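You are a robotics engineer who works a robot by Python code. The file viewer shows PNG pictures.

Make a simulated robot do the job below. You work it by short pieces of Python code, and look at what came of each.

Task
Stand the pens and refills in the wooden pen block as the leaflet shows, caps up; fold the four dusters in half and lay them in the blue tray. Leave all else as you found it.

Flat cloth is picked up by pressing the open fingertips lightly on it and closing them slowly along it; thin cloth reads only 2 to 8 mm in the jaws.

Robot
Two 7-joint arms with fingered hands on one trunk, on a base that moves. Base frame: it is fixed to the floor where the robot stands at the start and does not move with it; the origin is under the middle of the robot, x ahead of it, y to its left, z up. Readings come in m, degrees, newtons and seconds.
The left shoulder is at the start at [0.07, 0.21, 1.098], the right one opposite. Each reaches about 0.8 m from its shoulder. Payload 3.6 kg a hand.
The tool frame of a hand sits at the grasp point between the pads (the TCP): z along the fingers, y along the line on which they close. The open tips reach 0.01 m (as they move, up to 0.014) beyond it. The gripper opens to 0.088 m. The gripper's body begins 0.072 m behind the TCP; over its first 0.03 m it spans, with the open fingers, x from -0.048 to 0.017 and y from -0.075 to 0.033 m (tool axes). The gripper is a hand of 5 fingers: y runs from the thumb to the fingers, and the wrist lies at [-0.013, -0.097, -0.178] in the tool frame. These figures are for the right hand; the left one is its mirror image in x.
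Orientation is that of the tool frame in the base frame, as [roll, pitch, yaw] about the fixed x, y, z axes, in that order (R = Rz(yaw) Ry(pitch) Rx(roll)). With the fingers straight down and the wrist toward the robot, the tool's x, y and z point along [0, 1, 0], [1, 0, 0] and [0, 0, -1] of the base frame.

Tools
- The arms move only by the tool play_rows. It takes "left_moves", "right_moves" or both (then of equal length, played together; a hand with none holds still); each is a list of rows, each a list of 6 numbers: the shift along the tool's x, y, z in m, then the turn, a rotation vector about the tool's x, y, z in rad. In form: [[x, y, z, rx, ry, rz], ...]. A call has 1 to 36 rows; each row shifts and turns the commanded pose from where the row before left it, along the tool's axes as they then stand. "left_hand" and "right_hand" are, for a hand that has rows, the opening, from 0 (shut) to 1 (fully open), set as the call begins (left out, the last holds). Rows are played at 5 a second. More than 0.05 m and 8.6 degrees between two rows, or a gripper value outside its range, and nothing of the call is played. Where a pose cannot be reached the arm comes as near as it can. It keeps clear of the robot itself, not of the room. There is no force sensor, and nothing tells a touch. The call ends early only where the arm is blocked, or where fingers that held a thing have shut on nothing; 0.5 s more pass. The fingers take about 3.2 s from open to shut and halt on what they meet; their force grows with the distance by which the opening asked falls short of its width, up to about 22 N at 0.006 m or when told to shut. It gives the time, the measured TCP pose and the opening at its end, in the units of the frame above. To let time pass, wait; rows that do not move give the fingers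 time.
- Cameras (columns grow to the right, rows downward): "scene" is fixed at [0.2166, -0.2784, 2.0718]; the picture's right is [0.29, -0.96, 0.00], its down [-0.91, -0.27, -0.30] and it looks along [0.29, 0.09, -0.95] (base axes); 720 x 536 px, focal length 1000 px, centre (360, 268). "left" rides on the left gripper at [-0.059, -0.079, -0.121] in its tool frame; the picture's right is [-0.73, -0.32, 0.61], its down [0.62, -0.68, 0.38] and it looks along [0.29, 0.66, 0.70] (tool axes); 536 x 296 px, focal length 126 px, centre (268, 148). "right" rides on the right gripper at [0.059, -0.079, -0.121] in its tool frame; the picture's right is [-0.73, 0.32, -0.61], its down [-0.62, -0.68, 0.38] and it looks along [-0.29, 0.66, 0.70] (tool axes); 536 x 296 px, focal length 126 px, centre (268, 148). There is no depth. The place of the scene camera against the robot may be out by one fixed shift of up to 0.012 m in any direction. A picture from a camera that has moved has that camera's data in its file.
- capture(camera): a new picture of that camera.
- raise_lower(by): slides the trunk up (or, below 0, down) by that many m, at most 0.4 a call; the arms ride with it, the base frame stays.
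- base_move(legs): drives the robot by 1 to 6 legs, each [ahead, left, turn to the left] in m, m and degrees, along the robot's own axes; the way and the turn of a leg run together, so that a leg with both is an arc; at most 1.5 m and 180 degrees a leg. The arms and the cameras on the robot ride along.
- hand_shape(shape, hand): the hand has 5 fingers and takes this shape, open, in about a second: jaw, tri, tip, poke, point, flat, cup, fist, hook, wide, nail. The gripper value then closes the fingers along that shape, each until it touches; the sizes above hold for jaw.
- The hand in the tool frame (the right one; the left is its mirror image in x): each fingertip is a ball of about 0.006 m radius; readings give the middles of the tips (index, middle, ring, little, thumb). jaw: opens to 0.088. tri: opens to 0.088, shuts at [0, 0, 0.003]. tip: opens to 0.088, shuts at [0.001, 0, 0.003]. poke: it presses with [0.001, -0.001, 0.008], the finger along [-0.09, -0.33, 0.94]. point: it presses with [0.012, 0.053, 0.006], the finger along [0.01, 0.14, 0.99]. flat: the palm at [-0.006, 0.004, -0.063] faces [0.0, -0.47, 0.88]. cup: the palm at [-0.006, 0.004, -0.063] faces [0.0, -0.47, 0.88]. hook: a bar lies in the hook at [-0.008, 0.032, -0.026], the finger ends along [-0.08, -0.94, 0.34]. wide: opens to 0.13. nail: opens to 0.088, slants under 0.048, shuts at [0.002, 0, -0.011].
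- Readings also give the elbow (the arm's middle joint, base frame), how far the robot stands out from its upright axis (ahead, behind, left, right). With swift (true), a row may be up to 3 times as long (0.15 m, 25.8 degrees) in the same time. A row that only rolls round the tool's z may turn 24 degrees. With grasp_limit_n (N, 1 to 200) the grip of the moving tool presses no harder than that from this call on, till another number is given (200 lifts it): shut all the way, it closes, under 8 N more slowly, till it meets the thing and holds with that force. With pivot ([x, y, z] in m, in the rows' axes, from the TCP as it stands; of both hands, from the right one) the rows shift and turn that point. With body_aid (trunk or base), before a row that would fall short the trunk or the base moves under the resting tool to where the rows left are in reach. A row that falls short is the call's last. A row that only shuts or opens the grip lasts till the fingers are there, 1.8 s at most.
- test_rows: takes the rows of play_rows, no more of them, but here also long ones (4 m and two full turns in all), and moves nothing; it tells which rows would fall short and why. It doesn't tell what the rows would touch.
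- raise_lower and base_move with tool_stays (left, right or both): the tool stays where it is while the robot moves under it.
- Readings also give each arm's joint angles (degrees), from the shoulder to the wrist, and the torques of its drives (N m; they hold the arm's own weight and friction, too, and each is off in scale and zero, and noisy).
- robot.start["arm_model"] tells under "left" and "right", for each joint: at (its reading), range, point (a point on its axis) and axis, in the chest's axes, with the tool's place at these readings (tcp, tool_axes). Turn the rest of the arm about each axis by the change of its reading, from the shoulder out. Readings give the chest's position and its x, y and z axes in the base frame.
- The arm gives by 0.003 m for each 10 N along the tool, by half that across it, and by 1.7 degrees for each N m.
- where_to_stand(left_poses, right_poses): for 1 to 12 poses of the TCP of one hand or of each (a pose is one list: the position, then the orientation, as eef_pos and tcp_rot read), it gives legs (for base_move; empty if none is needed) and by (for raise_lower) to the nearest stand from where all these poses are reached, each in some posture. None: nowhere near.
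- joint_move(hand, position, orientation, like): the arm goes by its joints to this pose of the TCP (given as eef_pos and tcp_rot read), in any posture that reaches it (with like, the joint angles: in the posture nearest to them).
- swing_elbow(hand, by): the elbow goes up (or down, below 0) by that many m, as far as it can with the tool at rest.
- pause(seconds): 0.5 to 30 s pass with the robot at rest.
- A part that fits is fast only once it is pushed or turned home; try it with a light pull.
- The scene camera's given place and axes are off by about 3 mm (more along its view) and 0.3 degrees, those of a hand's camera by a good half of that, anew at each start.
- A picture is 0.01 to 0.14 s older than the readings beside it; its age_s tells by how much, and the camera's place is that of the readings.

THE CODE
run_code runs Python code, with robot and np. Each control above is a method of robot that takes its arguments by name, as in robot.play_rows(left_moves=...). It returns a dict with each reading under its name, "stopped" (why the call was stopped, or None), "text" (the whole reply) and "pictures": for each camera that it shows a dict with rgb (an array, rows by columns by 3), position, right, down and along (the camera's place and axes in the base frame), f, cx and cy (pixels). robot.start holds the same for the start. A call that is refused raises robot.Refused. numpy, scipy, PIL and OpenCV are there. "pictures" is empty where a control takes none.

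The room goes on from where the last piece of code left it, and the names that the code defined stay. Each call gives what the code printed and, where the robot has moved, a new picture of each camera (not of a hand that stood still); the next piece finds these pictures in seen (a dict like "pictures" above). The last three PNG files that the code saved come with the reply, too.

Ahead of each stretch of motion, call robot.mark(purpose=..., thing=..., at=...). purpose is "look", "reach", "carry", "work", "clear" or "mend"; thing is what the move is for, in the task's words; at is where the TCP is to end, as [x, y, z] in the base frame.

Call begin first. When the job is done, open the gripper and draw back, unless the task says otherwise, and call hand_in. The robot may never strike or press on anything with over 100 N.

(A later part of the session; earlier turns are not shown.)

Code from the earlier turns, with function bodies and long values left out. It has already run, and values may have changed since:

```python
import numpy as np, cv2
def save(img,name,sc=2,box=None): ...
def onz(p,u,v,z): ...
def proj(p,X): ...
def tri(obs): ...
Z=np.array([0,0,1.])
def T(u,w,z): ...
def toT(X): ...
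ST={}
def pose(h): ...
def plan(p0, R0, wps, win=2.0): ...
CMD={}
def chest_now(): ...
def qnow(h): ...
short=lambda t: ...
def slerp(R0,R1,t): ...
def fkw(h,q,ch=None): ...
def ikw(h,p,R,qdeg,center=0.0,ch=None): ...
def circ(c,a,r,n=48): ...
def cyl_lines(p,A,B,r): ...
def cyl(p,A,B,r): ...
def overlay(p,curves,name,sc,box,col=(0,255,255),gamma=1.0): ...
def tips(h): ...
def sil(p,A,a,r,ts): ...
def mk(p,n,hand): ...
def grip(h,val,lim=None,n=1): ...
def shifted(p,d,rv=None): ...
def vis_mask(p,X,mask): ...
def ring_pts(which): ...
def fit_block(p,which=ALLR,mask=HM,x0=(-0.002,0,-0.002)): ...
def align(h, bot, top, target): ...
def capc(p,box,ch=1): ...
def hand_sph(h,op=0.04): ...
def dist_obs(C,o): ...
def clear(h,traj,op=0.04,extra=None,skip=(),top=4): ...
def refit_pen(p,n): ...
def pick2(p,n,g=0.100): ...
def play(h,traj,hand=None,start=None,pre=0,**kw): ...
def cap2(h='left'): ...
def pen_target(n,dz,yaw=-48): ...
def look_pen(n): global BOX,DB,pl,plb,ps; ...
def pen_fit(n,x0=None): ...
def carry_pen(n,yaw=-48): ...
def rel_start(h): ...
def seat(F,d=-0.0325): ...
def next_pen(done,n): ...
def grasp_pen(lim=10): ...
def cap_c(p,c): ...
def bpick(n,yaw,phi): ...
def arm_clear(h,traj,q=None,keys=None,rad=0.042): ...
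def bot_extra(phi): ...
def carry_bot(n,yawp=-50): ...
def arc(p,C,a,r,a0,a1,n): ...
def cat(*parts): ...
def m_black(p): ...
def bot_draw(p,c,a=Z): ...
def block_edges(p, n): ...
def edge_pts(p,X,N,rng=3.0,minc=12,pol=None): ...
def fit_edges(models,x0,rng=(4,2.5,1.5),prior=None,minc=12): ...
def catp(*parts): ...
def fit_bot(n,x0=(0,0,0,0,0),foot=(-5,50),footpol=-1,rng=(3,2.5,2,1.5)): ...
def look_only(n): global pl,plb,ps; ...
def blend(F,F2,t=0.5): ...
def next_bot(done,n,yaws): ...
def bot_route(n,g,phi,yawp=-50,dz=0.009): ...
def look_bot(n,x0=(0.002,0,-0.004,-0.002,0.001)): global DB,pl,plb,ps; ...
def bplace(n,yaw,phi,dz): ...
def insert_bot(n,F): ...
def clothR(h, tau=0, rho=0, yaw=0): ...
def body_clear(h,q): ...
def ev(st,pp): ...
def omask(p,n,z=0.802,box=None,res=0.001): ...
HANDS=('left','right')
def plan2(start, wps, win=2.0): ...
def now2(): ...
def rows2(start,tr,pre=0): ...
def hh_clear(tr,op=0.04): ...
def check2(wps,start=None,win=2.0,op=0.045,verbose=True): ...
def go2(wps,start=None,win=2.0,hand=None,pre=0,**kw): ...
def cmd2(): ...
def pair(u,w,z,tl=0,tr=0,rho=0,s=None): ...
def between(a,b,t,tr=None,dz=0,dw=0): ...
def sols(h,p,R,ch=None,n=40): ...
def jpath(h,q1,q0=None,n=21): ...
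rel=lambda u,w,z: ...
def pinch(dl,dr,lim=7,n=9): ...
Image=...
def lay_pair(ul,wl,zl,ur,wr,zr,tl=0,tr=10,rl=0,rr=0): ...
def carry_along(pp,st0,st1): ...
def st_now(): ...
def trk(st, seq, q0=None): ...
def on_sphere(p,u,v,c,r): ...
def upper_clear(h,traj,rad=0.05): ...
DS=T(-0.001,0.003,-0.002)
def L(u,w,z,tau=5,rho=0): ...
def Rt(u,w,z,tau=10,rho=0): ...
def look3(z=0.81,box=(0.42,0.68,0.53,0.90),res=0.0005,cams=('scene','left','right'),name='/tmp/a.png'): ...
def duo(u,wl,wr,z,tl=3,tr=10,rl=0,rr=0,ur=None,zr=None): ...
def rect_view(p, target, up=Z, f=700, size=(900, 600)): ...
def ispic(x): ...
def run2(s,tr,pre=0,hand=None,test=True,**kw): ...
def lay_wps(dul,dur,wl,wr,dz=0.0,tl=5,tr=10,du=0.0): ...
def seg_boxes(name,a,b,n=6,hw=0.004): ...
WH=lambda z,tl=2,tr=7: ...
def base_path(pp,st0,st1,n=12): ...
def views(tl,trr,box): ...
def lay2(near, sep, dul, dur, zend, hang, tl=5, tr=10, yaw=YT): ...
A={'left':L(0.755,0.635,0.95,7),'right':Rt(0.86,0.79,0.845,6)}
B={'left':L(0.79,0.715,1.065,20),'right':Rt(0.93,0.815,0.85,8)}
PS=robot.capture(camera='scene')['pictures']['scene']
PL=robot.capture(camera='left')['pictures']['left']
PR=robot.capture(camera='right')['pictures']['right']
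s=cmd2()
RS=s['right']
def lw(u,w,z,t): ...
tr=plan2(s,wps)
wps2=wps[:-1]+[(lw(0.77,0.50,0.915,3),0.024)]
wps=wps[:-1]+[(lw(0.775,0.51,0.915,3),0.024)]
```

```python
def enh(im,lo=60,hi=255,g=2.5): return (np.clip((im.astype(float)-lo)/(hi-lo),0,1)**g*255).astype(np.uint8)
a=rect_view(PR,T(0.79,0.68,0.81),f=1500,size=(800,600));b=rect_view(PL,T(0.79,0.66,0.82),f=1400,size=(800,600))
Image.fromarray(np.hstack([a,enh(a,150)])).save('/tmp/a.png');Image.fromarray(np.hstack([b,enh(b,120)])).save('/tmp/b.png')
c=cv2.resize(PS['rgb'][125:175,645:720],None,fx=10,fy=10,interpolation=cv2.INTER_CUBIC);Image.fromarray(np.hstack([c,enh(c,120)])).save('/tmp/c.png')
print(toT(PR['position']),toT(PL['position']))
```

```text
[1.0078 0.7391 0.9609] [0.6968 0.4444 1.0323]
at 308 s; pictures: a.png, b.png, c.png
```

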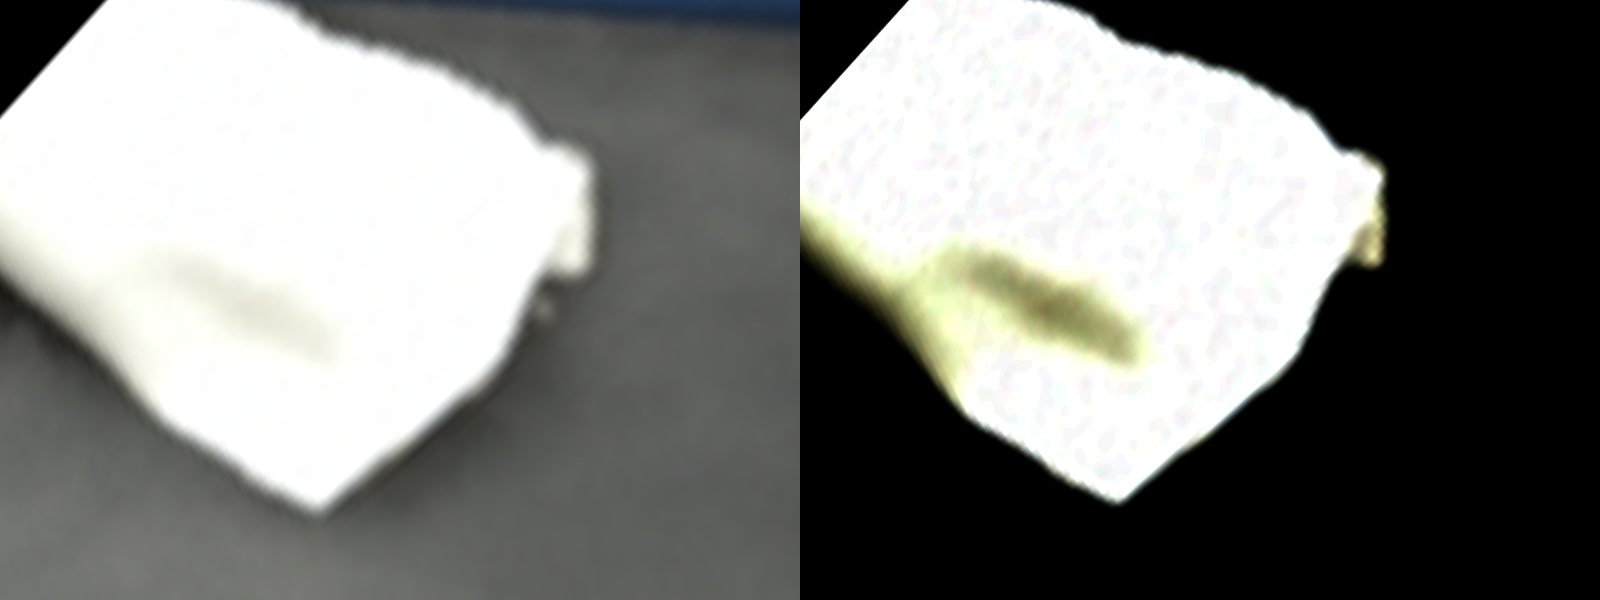

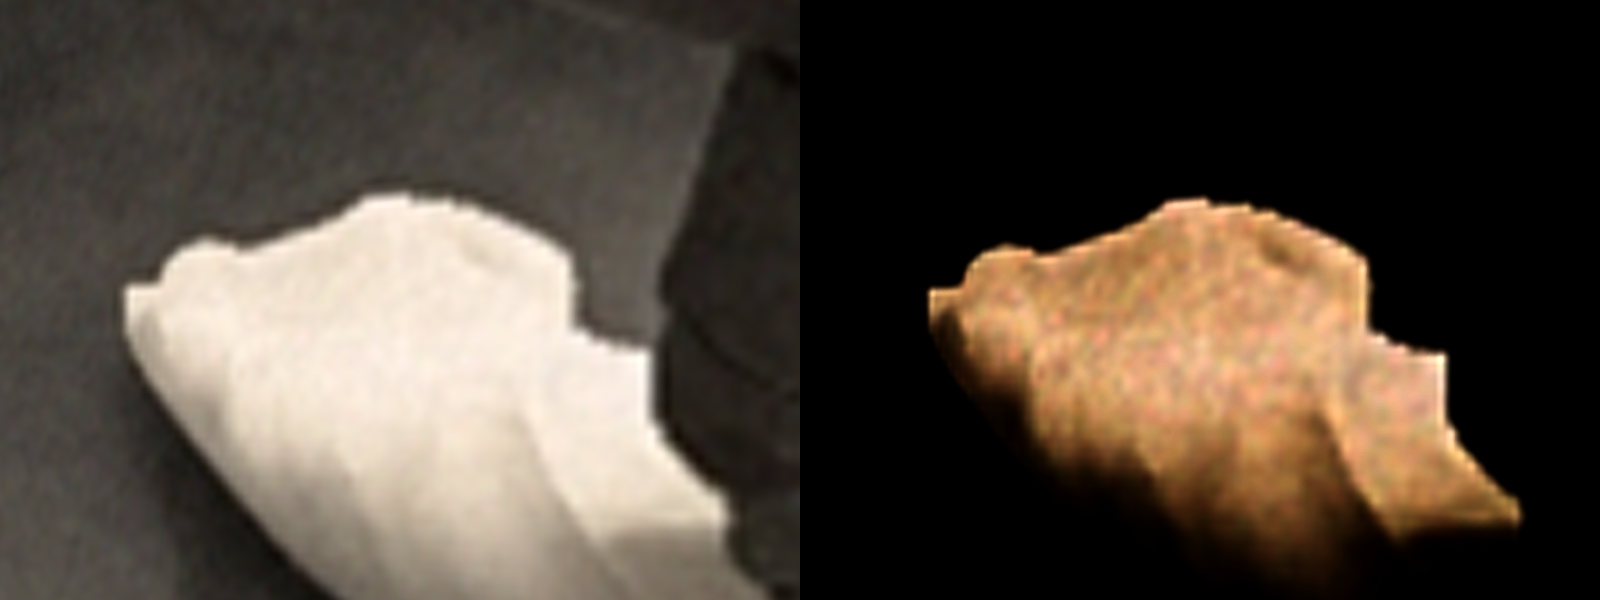

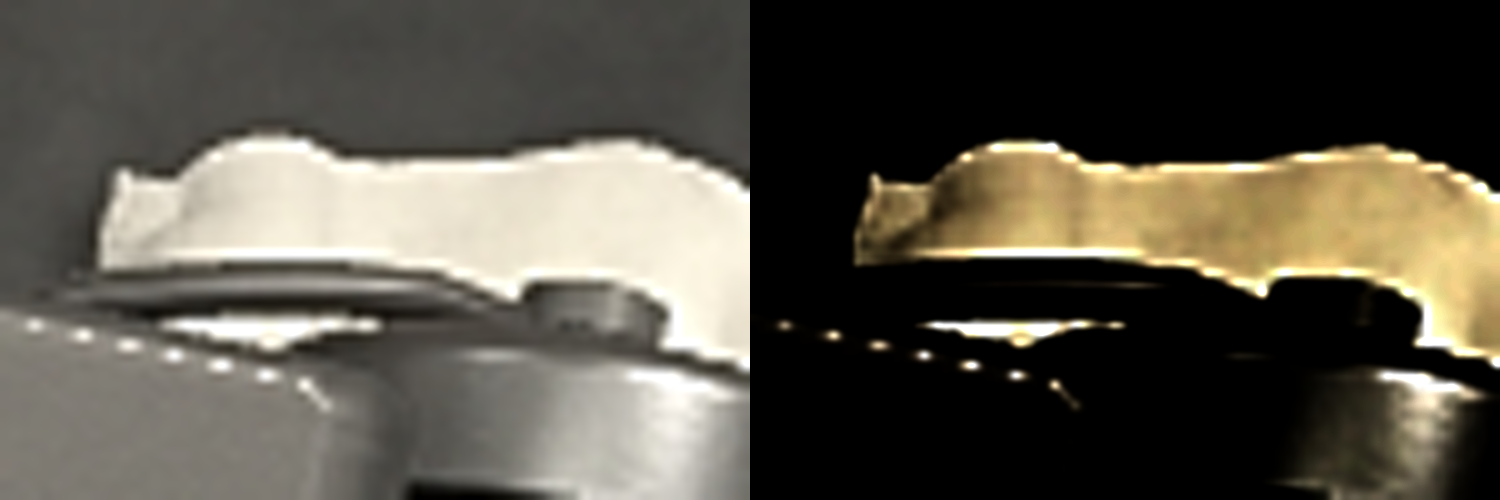

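```python
def rv_px(p,target,f,size,x,y,up=Z):
    a=target-p['position'];a/=np.linalg.norm(a);r_=np.cross(a,up);r_/=np.linalg.norm(r_);d_=np.cross(a,r_)
    X=p['position']+a+(x-size[0]/2)/f*r_+(y-size[1]/2)/f*d_
    return tuple(proj(p,X))
Ps=shifted(PS,DS)
ra=lambda x,y:(PR,*rv_px(PR,T(0.79,0.68,0.81),1500,(800,600),x,y));lb=lambda x,y:(PL,*rv_px(PL,T(0.79,0.66,0.82),1400,(800,600),x,y));sc=lambda x,y:(Ps,645+x/10,125+y/10)
for n,o in [('F1',[sc(123,172),lb(125,287)]),('F1r',[sc(123,172),ra(560,145)]),('F2',[sc(270,132),lb(210,240)]),('F2r',[sc(270,132),ra(588,162)]),('val',[sc(350,157),lb(245,250)]),('F3',[sc(625,138),lb(390,195)]),('F3r',[sc(625,138),ra(500,360)]),('F4',[lb(572,257),ra(318,515)]),('side',[lb(577,330),ra(160,415)])]:
    X,e=tri(o);print(n,toT(X),e)
for n,xy in [('T1',(590,272)),('T1b',(556,275)),('T2',(543,308))]: print(n,[toT(onz(*ra(*xy),z)) for z in(0.802,0.812)])
```

```text
F1 [0.7382 0.7101 0.8022] [array([-0.7,  0.3]), array([-0.3, -0.4])]
F1r [0.7348 0.7013 0.8172] [array([0.5, 1.6]), array([1.1, 0.6])]
F2 [0.7605 0.7159 0.8041] [array([ 0.7, -0.1]), array([0.2, 0.4])]
F2r [0.7531 0.7072 0.8228] [array([-0. , -0.1]), array([-0.1, -0.1])]
val [0.7704 0.7132 0.8009] [array([-0.7,  0.1]), array([-0.2, -0.4])]
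F3 [0.8095 0.7145 0.8046] [array([0.9, 0. ]), array([0.1, 0.5])]
F3r [0.8058 0.7058 0.8142] [array([1.1, 2.9]), array([2.5, 1.2])]
F4 [0.8433 0.6787 0.8022] [array([-0.7,  1. ]), array([-2.1, -0.4])]
side [0.8295 0.6486 0.8065] [array([-0.2,  0.4]), array([-0.8, -0.3])]
T1 [array([0.7591, 0.7102, 0.802 ]), array([0.7748, 0.712 , 0.812 ])]
T1b [array([0.7619, 0.704 , 0.802 ]), array([0.7774, 0.7062, 0.812 ])]
T2 [array([0.7739, 0.7036, 0.802 ]), array([0.7887, 0.7059, 0.812 ])]
at 308 s; pictures: none, as the robot has not moved
```

```python
s=cmd2()
A={'left':L(0.772,0.516,0.908,3),'right':Rt(0.84,0.72,0.865,4,8)}
B={'left':L(0.768,0.524,0.897,3),'right':Rt(0.801,0.674,0.85,2,12)}
C={'left':L(0.768,0.524,0.897,3),'right':Rt(0.801,0.674,0.8175,2,12)}
D={'left':L(0.735,0.53,0.892,3),'right':Rt(0.738,0.674,0.8175,2,12)}
check2([(A,0.035),(B,0.025),(C,0.015),(D,0.012)],start=s,op=0.062)
if check2([(A,0.035),(B,0.025)],start=s,op=0.062): r=go2([(A,0.035),(B,0.025)],start=s,right_hand=0.062/0.088)
look3(0.804,(0.65,0.93,0.52,0.78),0.0005)
a=rect_view(PR,T(0.79,0.68,0.81),f=800,size=(800,600));Image.fromarray(np.hstack([a,enh(a,120)])).save('/tmp/b.png')
```

```text
16 rows: every row is in reach hand-hand 0.021
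    left [(0.063, 'trayN2', 15, 2), (0.065, 'trayR0', 15, 2), (0.085, 'pen_green', 15, 21)] ((0.142, 'pen_green', 15), array([  74.,   11., -100.,  113.,   62.,  -48.,    9.]))
    right [(0.025, 'trayR1', 15, 3), (0.029, 'trayR2', 15, 4), (0.037, 'shelf', 0, 20)] ((0.051, 'shelf', 0), array([  78.,   50., -109.,  103.,  -92.,   42.,  147.]))
9 rows: every row is in reach hand-hand 0.055
    left [(0.09, 'trayN2', 8, 2), (0.092, 'trayR0', 8, 2), (0.106, 'pen_green', 8, 21)] ((0.147, 'pen_green', 8), array([ 74.,   5., -99., 109.,  61., -49.,  11.]))
    right [(0.036, 'shelf', 0, 20), (0.091, 'trayR1', 8, 3), (0.096, 'trayR2', 8, 3)] ((0.05, 'shelf', 0), array([  81.,   61., -108.,  107.,  -86.,   46.,  137.]))
9 rows; stopped None t 310.4
    left [0.7688 0.524  0.8963] err [ 0.8 -0.  -0.7] 0.26 open 0.0 q [73.5, 5.0, -99.6, 109.4, 60.8, -49.6, 11.5] tq [11.12, -0.61, 6.63, 2.91, -0.18, 0.46, -0.06]
    right [0.801  0.6736 0.8497] err [ 0.  -0.4 -0.3] 0.37 open 0.0638 q [81.2, 61.2, -108.1, 107.3, -85.9, 45.5, 136.8] tq [9.53, 0.95, 4.7, 1.49, 0.16, -0.33, 0.03]
at 310 s; pictures: scene, right, left, a.png, b.png
```

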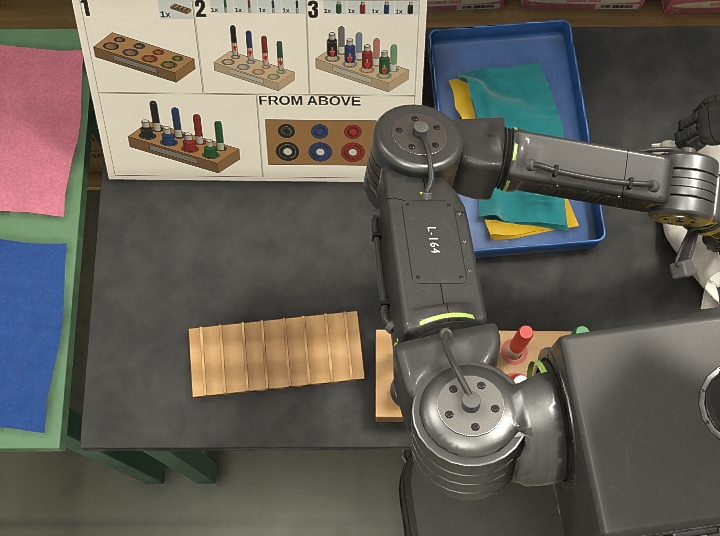

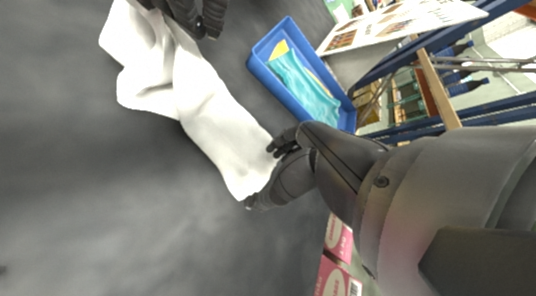

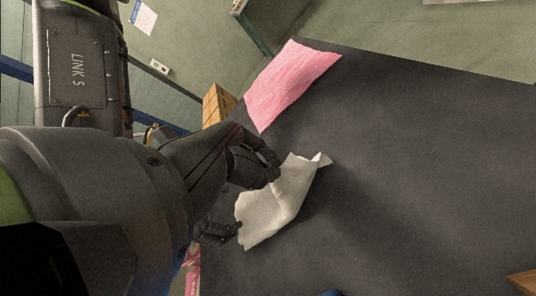

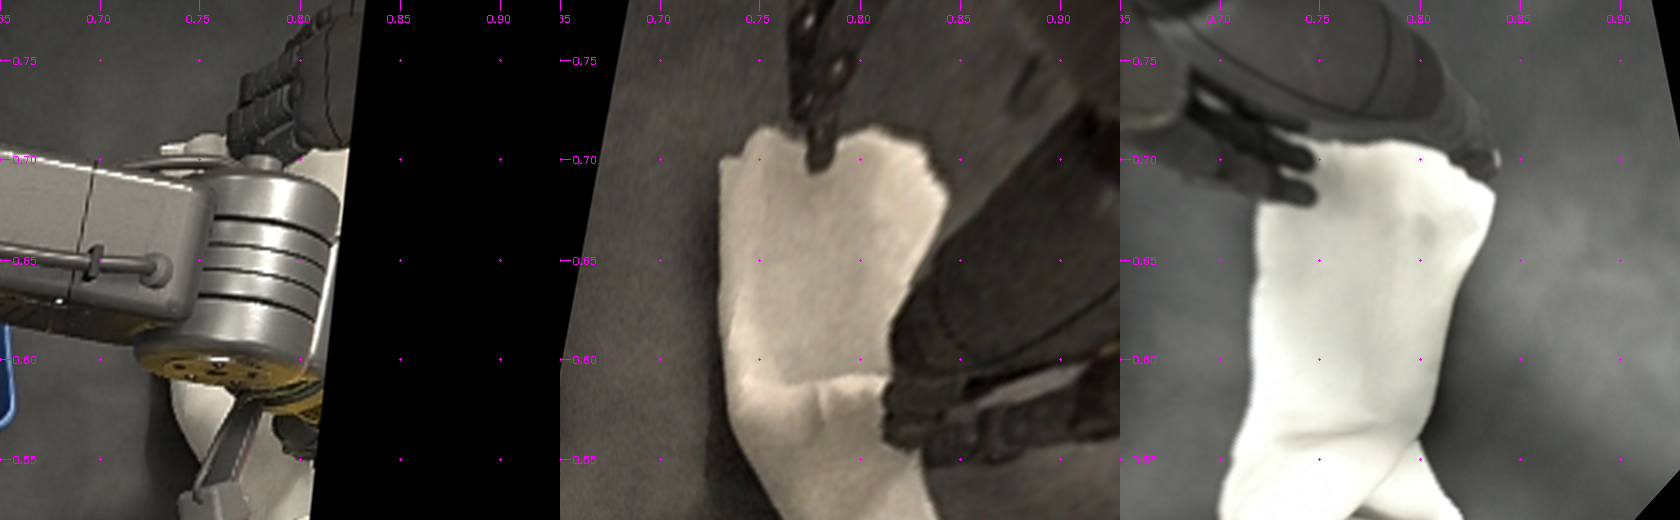

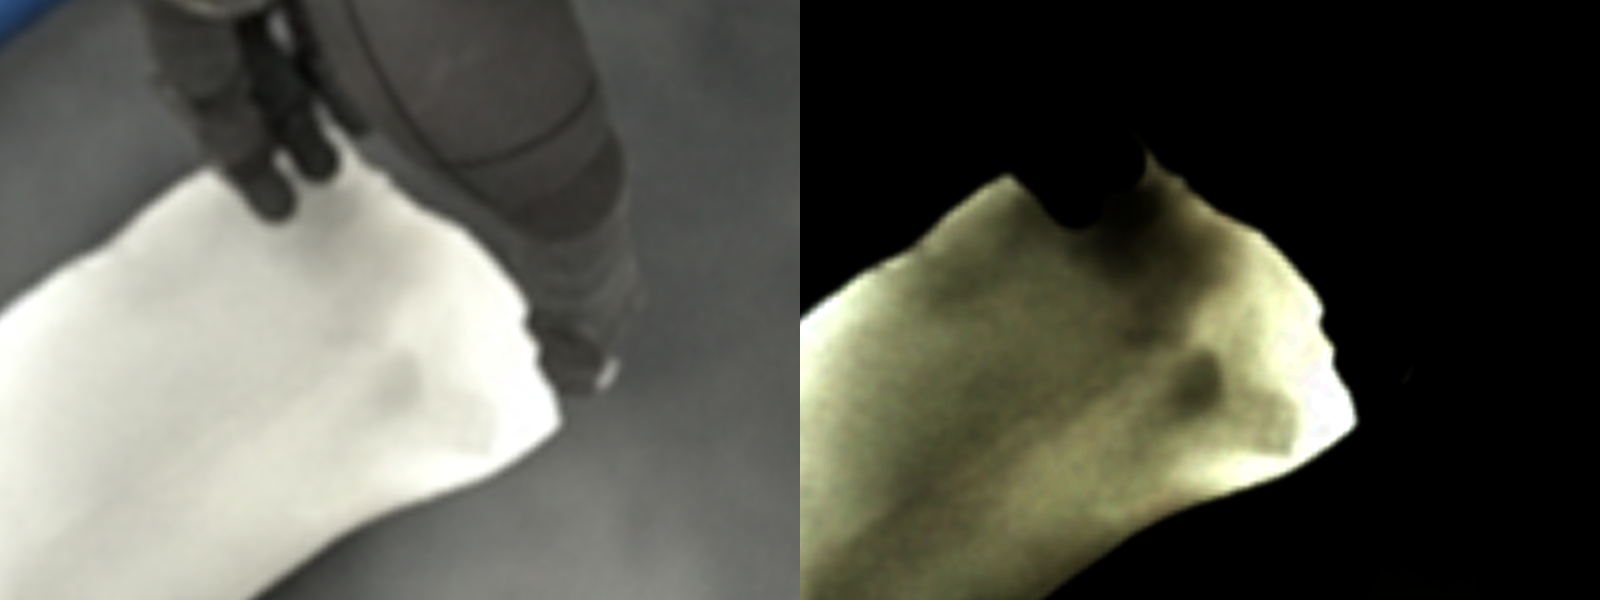

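```python
s=cmd2()
C={'left':L(0.768,0.524,0.897,3),'right':Rt(0.800,0.674,0.8178,2,12)}
r=run2(s,plan2(s,[({'left':C['left'],'right':Rt(0.800,0.674,0.826,2,12)},0.016),(C,0.005)],1.0));print(ST['right_joint torques'])
e=(pose('right')[0]-C['right'][0])[2];zc=0.8178+np.clip(e-0.0012,-0.002,0.002);print(e,zc)
C2={'left':C['left'],'right':Rt(0.800,0.674,zc,2,12)}
D={'left':L(0.738,0.526,0.895,3),'right':Rt(0.738,0.674,min(zc,0.8176),2,12)}
t2=plan2(C2,[(D,0.011)],1.0);print(hh_clear(t2,0.062))
r=run2(C,{h:[C2[h]]+t2[h] for h in HANDS});print(ST['right_joint torques'])
look3(0.804,(0.63,0.91,0.52,0.78),0.0005)
a=rect_view(PR,T(0.75,0.68,0.81),f=700,size=(800,600));Image.fromarray(np.hstack([a,enh(a,120)])).save('/tmp/b.png')
```

```text
5 rows; stopped None t 311.7
    left [0.7684 0.5236 0.8969] err [ 0.4 -0.4 -0.1] open 0.0 q [73.5, 5.1, -99.6, 109.5, 60.8, -49.6, 11.6] tips [[-0.0065, 0.0083, 0.0029], [0.0093, -0.0041, 0.002], [-0.0009, -0.0025, 0.0011]]
    right [0.7995 0.6738 0.8199] err [-0.5 -0.2  2.1] open 0.0633 q [79.1, 58.6, -110.8, 104.0, -86.5, 41.6, 135.7] tips [[0.0053, 0.0373, 0.0034], [-0.0091, 0.0357, 0.0035], [-0.0004, -0.0384, 0.0028]]
[8.42, 0.97, 3.41, 0.73, -0.08, -0.06, -0.03]
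0.0020999999999999908 0.8187
0.022
8 rows; stopped None t 313.8
    left [0.7388 0.526  0.8944] err [ 0.8 -0.  -0.6] open 0.0 q [73.8, 10.7, -100.0, 113.4, 61.2, -48.7, 9.8] tips [[-0.0065, 0.0083, 0.0029], [0.0093, -0.0041, 0.002], [-0.0009, -0.0025, 0.0011]]
    right [0.7385 0.6734 0.8197] err [ 0.5 -0.6  2.1] open 0.0655 q [78.7, 49.7, -110.0, 103.5, -92.5, 41.3, 147.7] tips [[0.0052, 0.0361, 0.0043], [-0.0087, 0.0359, 0.0039], [-0.0004, -0.0384, 0.0028]]
[9.8, -0.36, 4.35, 1.36, 0.04, -0.71, -0.01]
at 314 s; pictures: scene, right, left, a.png, b.png
```

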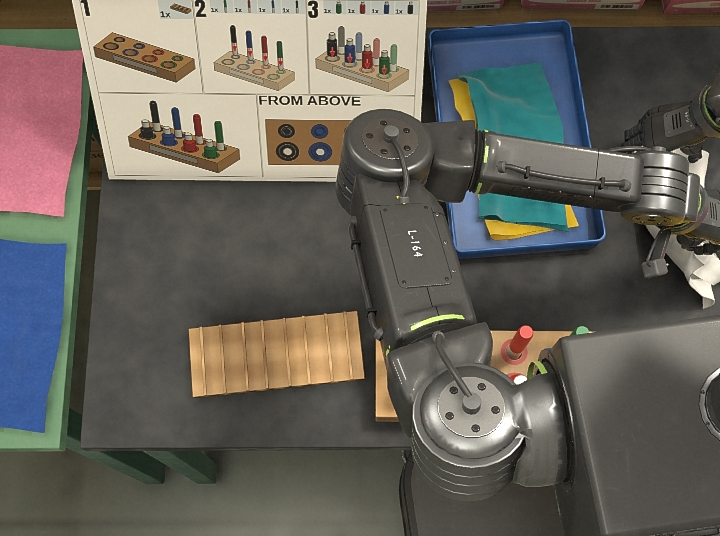

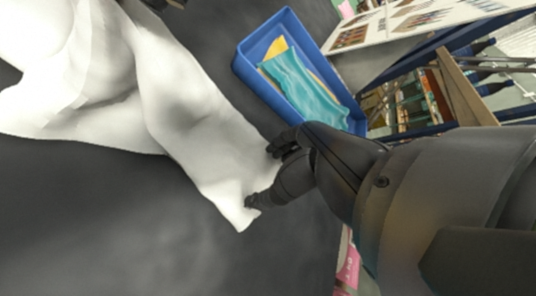

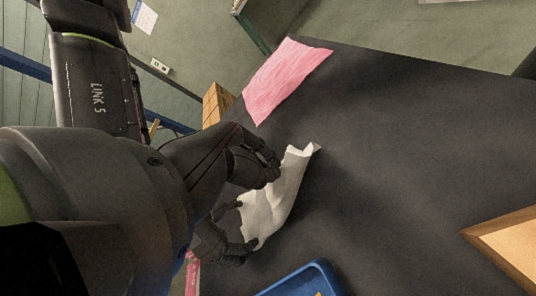

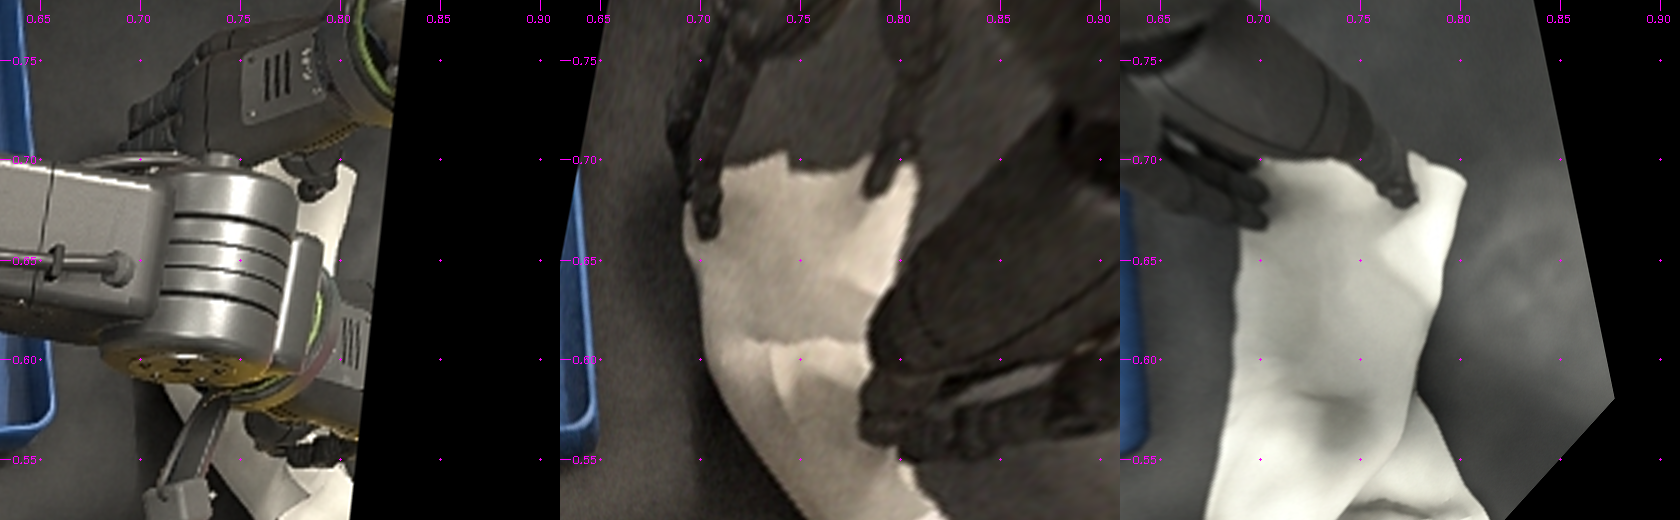

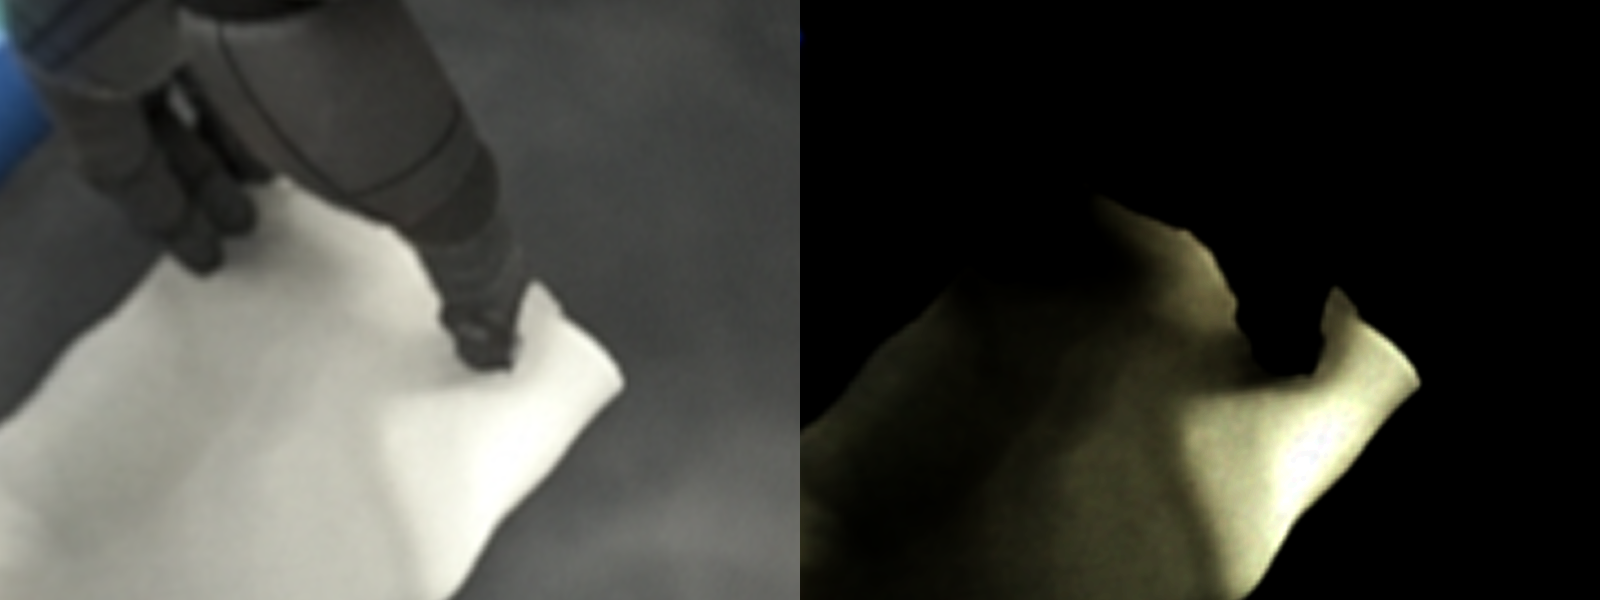

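```python
robot.mark(purpose='mend',thing='pinch the far middle of the white duster again',at=[float(x) for x in T(0.735,0.672,0.81)])
r=play('right',plan(*CMD['right'],[(*Rt(0.737,0.673,0.829,2,5),0.008)],1.0),start=CMD['right'])
tj=plan(*CMD['right'],[(*Rt(0.735,0.672,0.822,2,0),0.004,3),(*Rt(0.735,0.672,0.8103,2,-0.8),0.004)],1.0)
r=play('right',tj,start=CMD['right'],hand=0.051/0.088);print(ST['right_joint torques'],ST['right_fingertips'],toT(pose('right')[0]))
look3(0.804,(0.63,0.91,0.52,0.78),0.0005)
a=rect_view(PR,T(0.74,0.675,0.81),f=700,size=(800,600));Image.fromarray(np.hstack([a,enh(a,120)])).save('/tmp/b.png')
```

```text
3 rows; stopped None err mm [-0.2  0.1  0.2] deg 0.35 open 0.0645 q [76.6, 53.6, -107.0, 104.3, -85.4, 37.7, 139.2]
6 rows; stopped None err mm [-0.2 -0.4  2.1] deg 0.39 open 0.0524 q [70.7, 54.6, -104.0, 101.2, -77.5, 33.2, 127.8]
[8.4, 2.9, 3.46, 0.78, -0.06, -0.28, -0.04] [[0.005, 0.0312, 0.0032], [-0.0104, 0.0311, 0.0026], [-0.0232, 0.032, 0.0001], [-0.0351, 0.0311, -0.009], [-0.0013, -0.0324, 0.0032]] [0.7348 0.6716 0.8124]
at 317 s; pictures: scene, right, a.png, b.png
```

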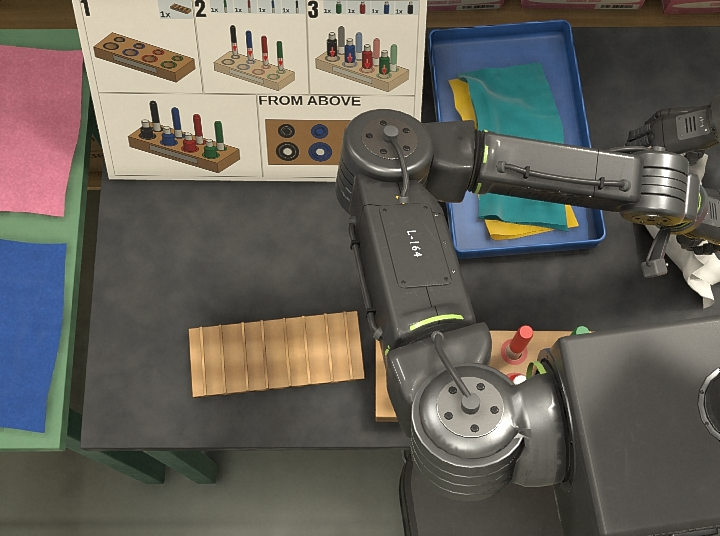

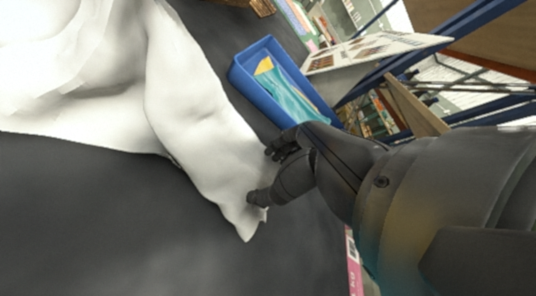

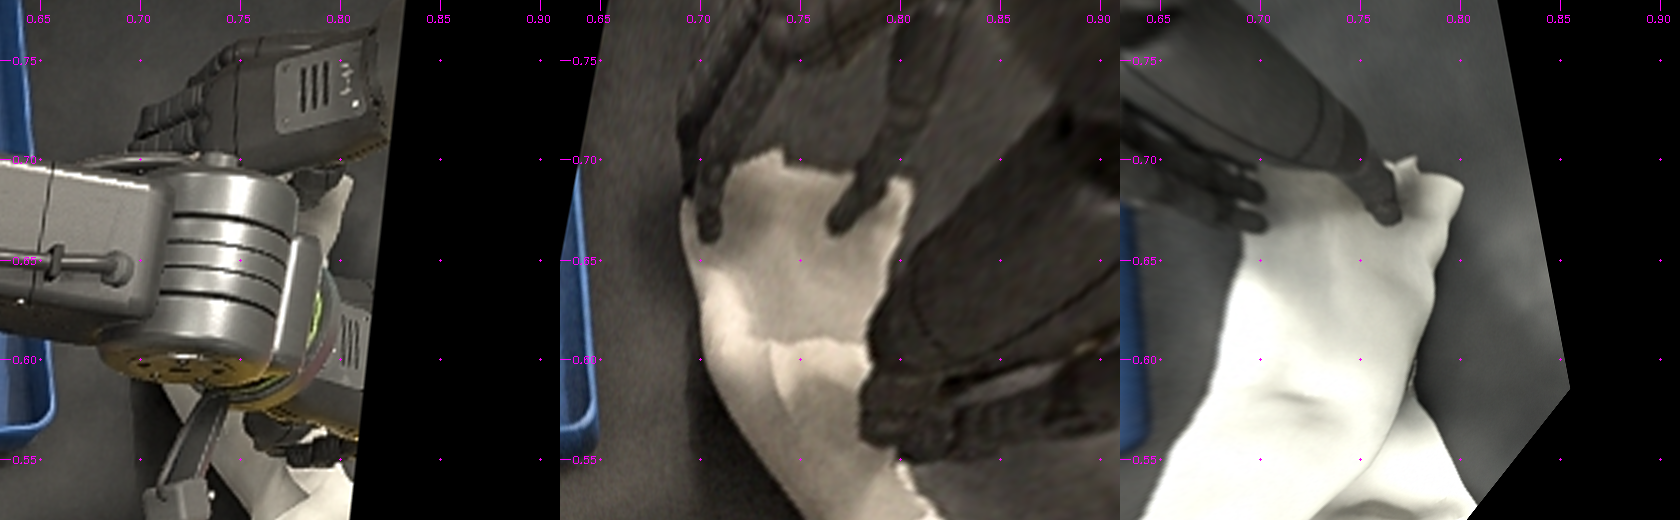

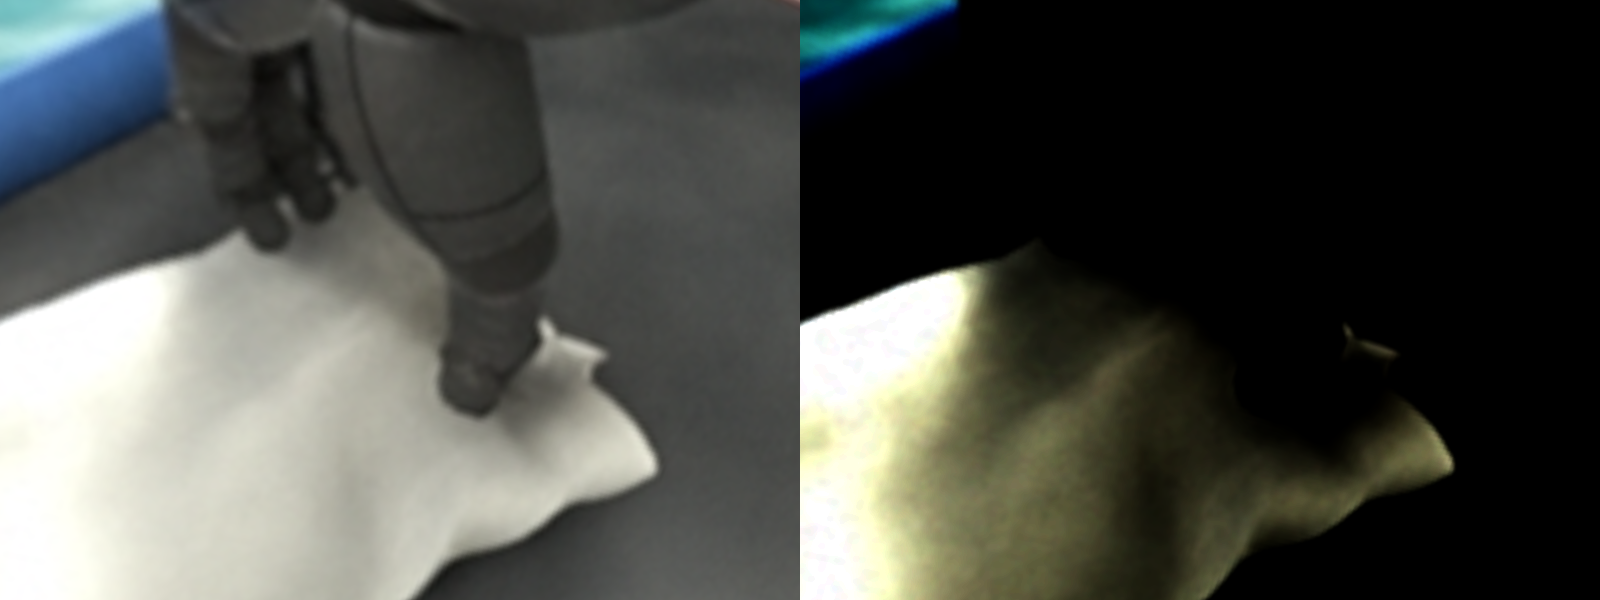

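```python
tj=[Rt(0.735-0.023*min(1,(i+1)/9),0.672,0.8109,2,-0.8) for i in range(10)]
r=play('right',tj,start=CMD['right'],hand=0.0,grasp_limit_n=14);print(ST['time_s'],ST['right_joint torques'],ST['right_fingertips'],toT(pose('right')[0]))
look3(0.804,(0.63,0.91,0.52,0.78),0.0005)
a=rect_view(PR,T(0.72,0.675,0.81),f=800,size=(800,600));b=rect_view(PL,T(0.72,0.67,0.81),f=1500,size=(800,600));Image.fromarray(np.hstack([a,b])).save('/tmp/b.png')
```

```text
10 rows; stopped None err mm [-0.3 -0.3  1.3] deg 0.36 open 0.0 q [72.4, 51.0, -106.4, 100.8, -79.3, 31.2, 132.2]
319.8 [9.8, 1.29, 4.1, 1.77, 0.1, -0.39, 0.04] [[0.0052, -0.0002, 0.0026], [-0.009, -0.0007, 0.0033], [-0.0232, -0.0025, 0.0013], [-0.0357, 0.0338, -0.0101], [-0.0003, -0.0134, 0.0029]] [0.7117 0.6717 0.8122]
at 320 s; pictures: scene, right, a.png, b.png
```

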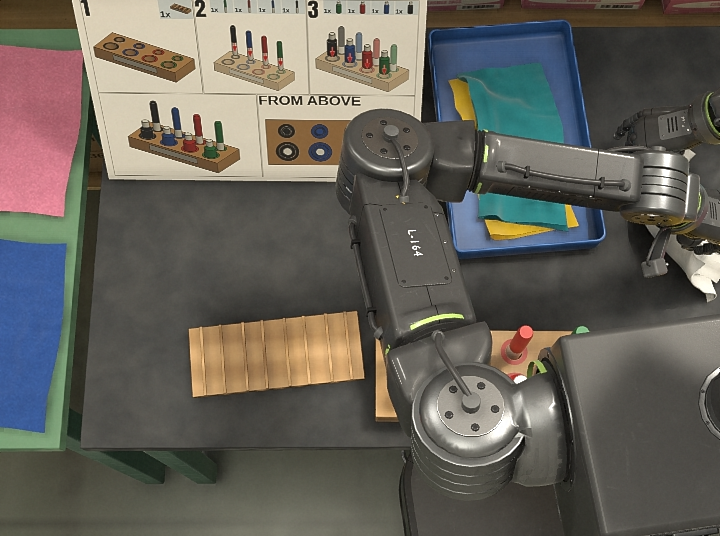

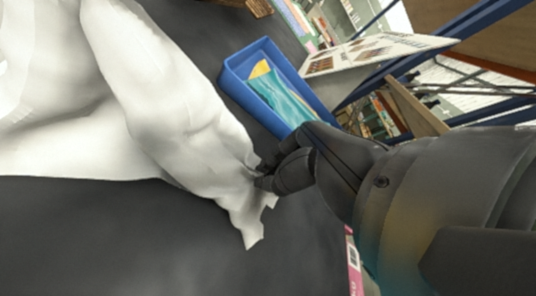

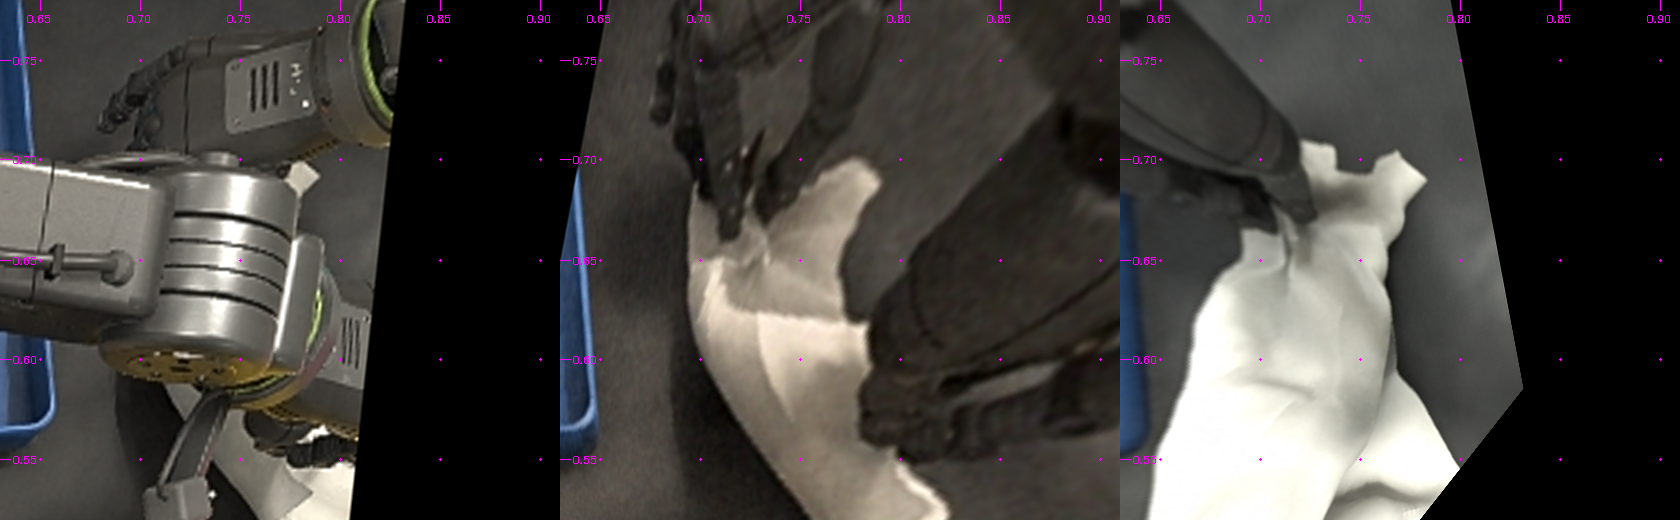

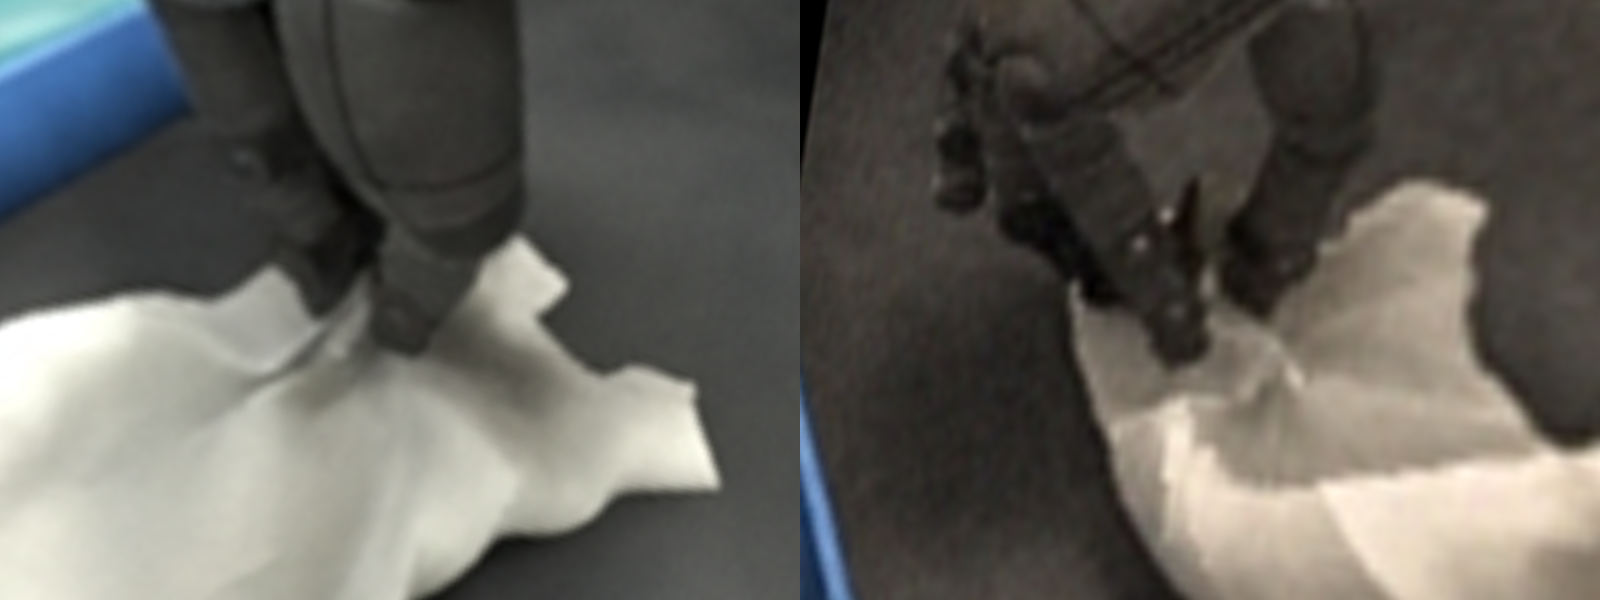

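```python
s=cmd2()
A={'left':L(0.736,0.53,0.902,3),'right':Rt(0.712,0.68,0.85,3)}
B={'left':L(0.728,0.555,0.962,4),'right':Rt(0.718,0.733,0.962,7)}
wps=[(A,0.01),(B,0.02)]
if check2(wps,start=s,op=0.01,win=1.5): r=go2(wps,start=s,win=1.5)
print(ST['right_fingertips'])
PS=robot.capture(camera='scene')['pictures']['scene'];PL=robot.capture(camera='left')['pictures']['left'];PR=robot.capture(camera='right')['pictures']['right']
save(PS['rgb'],'/tmp/a.png',4,(560,40,720,300))
Image.fromarray(rect_view(PL,T(0.72,0.63,0.89),f=600)).save('/tmp/b.png');Image.fromarray(rect_view(PR,T(0.72,0.65,0.89),f=450,size=(1100,600))).save('/tmp/c.png')
```

```text
12 rows: every row is in reach hand-hand 0.022
    left [(0.086, 'trayN2', 0, 2), (0.088, 'pen_green', 0, 21), (0.088, 'trayR0', 0, 2)] ((0.142, 'pen_green', 0), array([ 82.,  13., -94., 114.,  73., -51.,   5.]))
    right [(0.029, 'trayR1', 0, 3), (0.033, 'trayR2', 0, 3), (0.044, 'trayR3', 0, 13)] ((0.124, 'shelf', 11), array([ 89.,  54., -99., 102., -73.,  47., 135.]))
12 rows; stopped None t 323.1
    left [0.7285 0.5555 0.9613] err [ 0.5  0.5 -0.7] 0.28 open 0.0 q [82.2, 12.9, -94.3, 114.2, 73.6, -50.7, 4.9] tq [12.37, 0.2, 6.82, 2.12, -0.07, 0.48, -0.05]
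    right [0.7174 0.7327 0.9621] err [-0.6 -0.3  0.1] 0.34 open 0.0 q [88.1, 54.3, -98.1, 102.9, -73.4, 47.5, 135.2] tq [11.9, 0.97, 5.45, 0.91, 0.12, -0.4, 0.05]
[[0.0069, -0.0028, 0.0014], [-0.0081, -0.0008, 0.0039], [-0.023, -0.0018, -0.0006], [-0.0365, 0.0246, -0.0098], [0.0, -0.0131, 0.0034]]
at 323 s; pictures: scene, right, left, a.png, b.png, c.png
```

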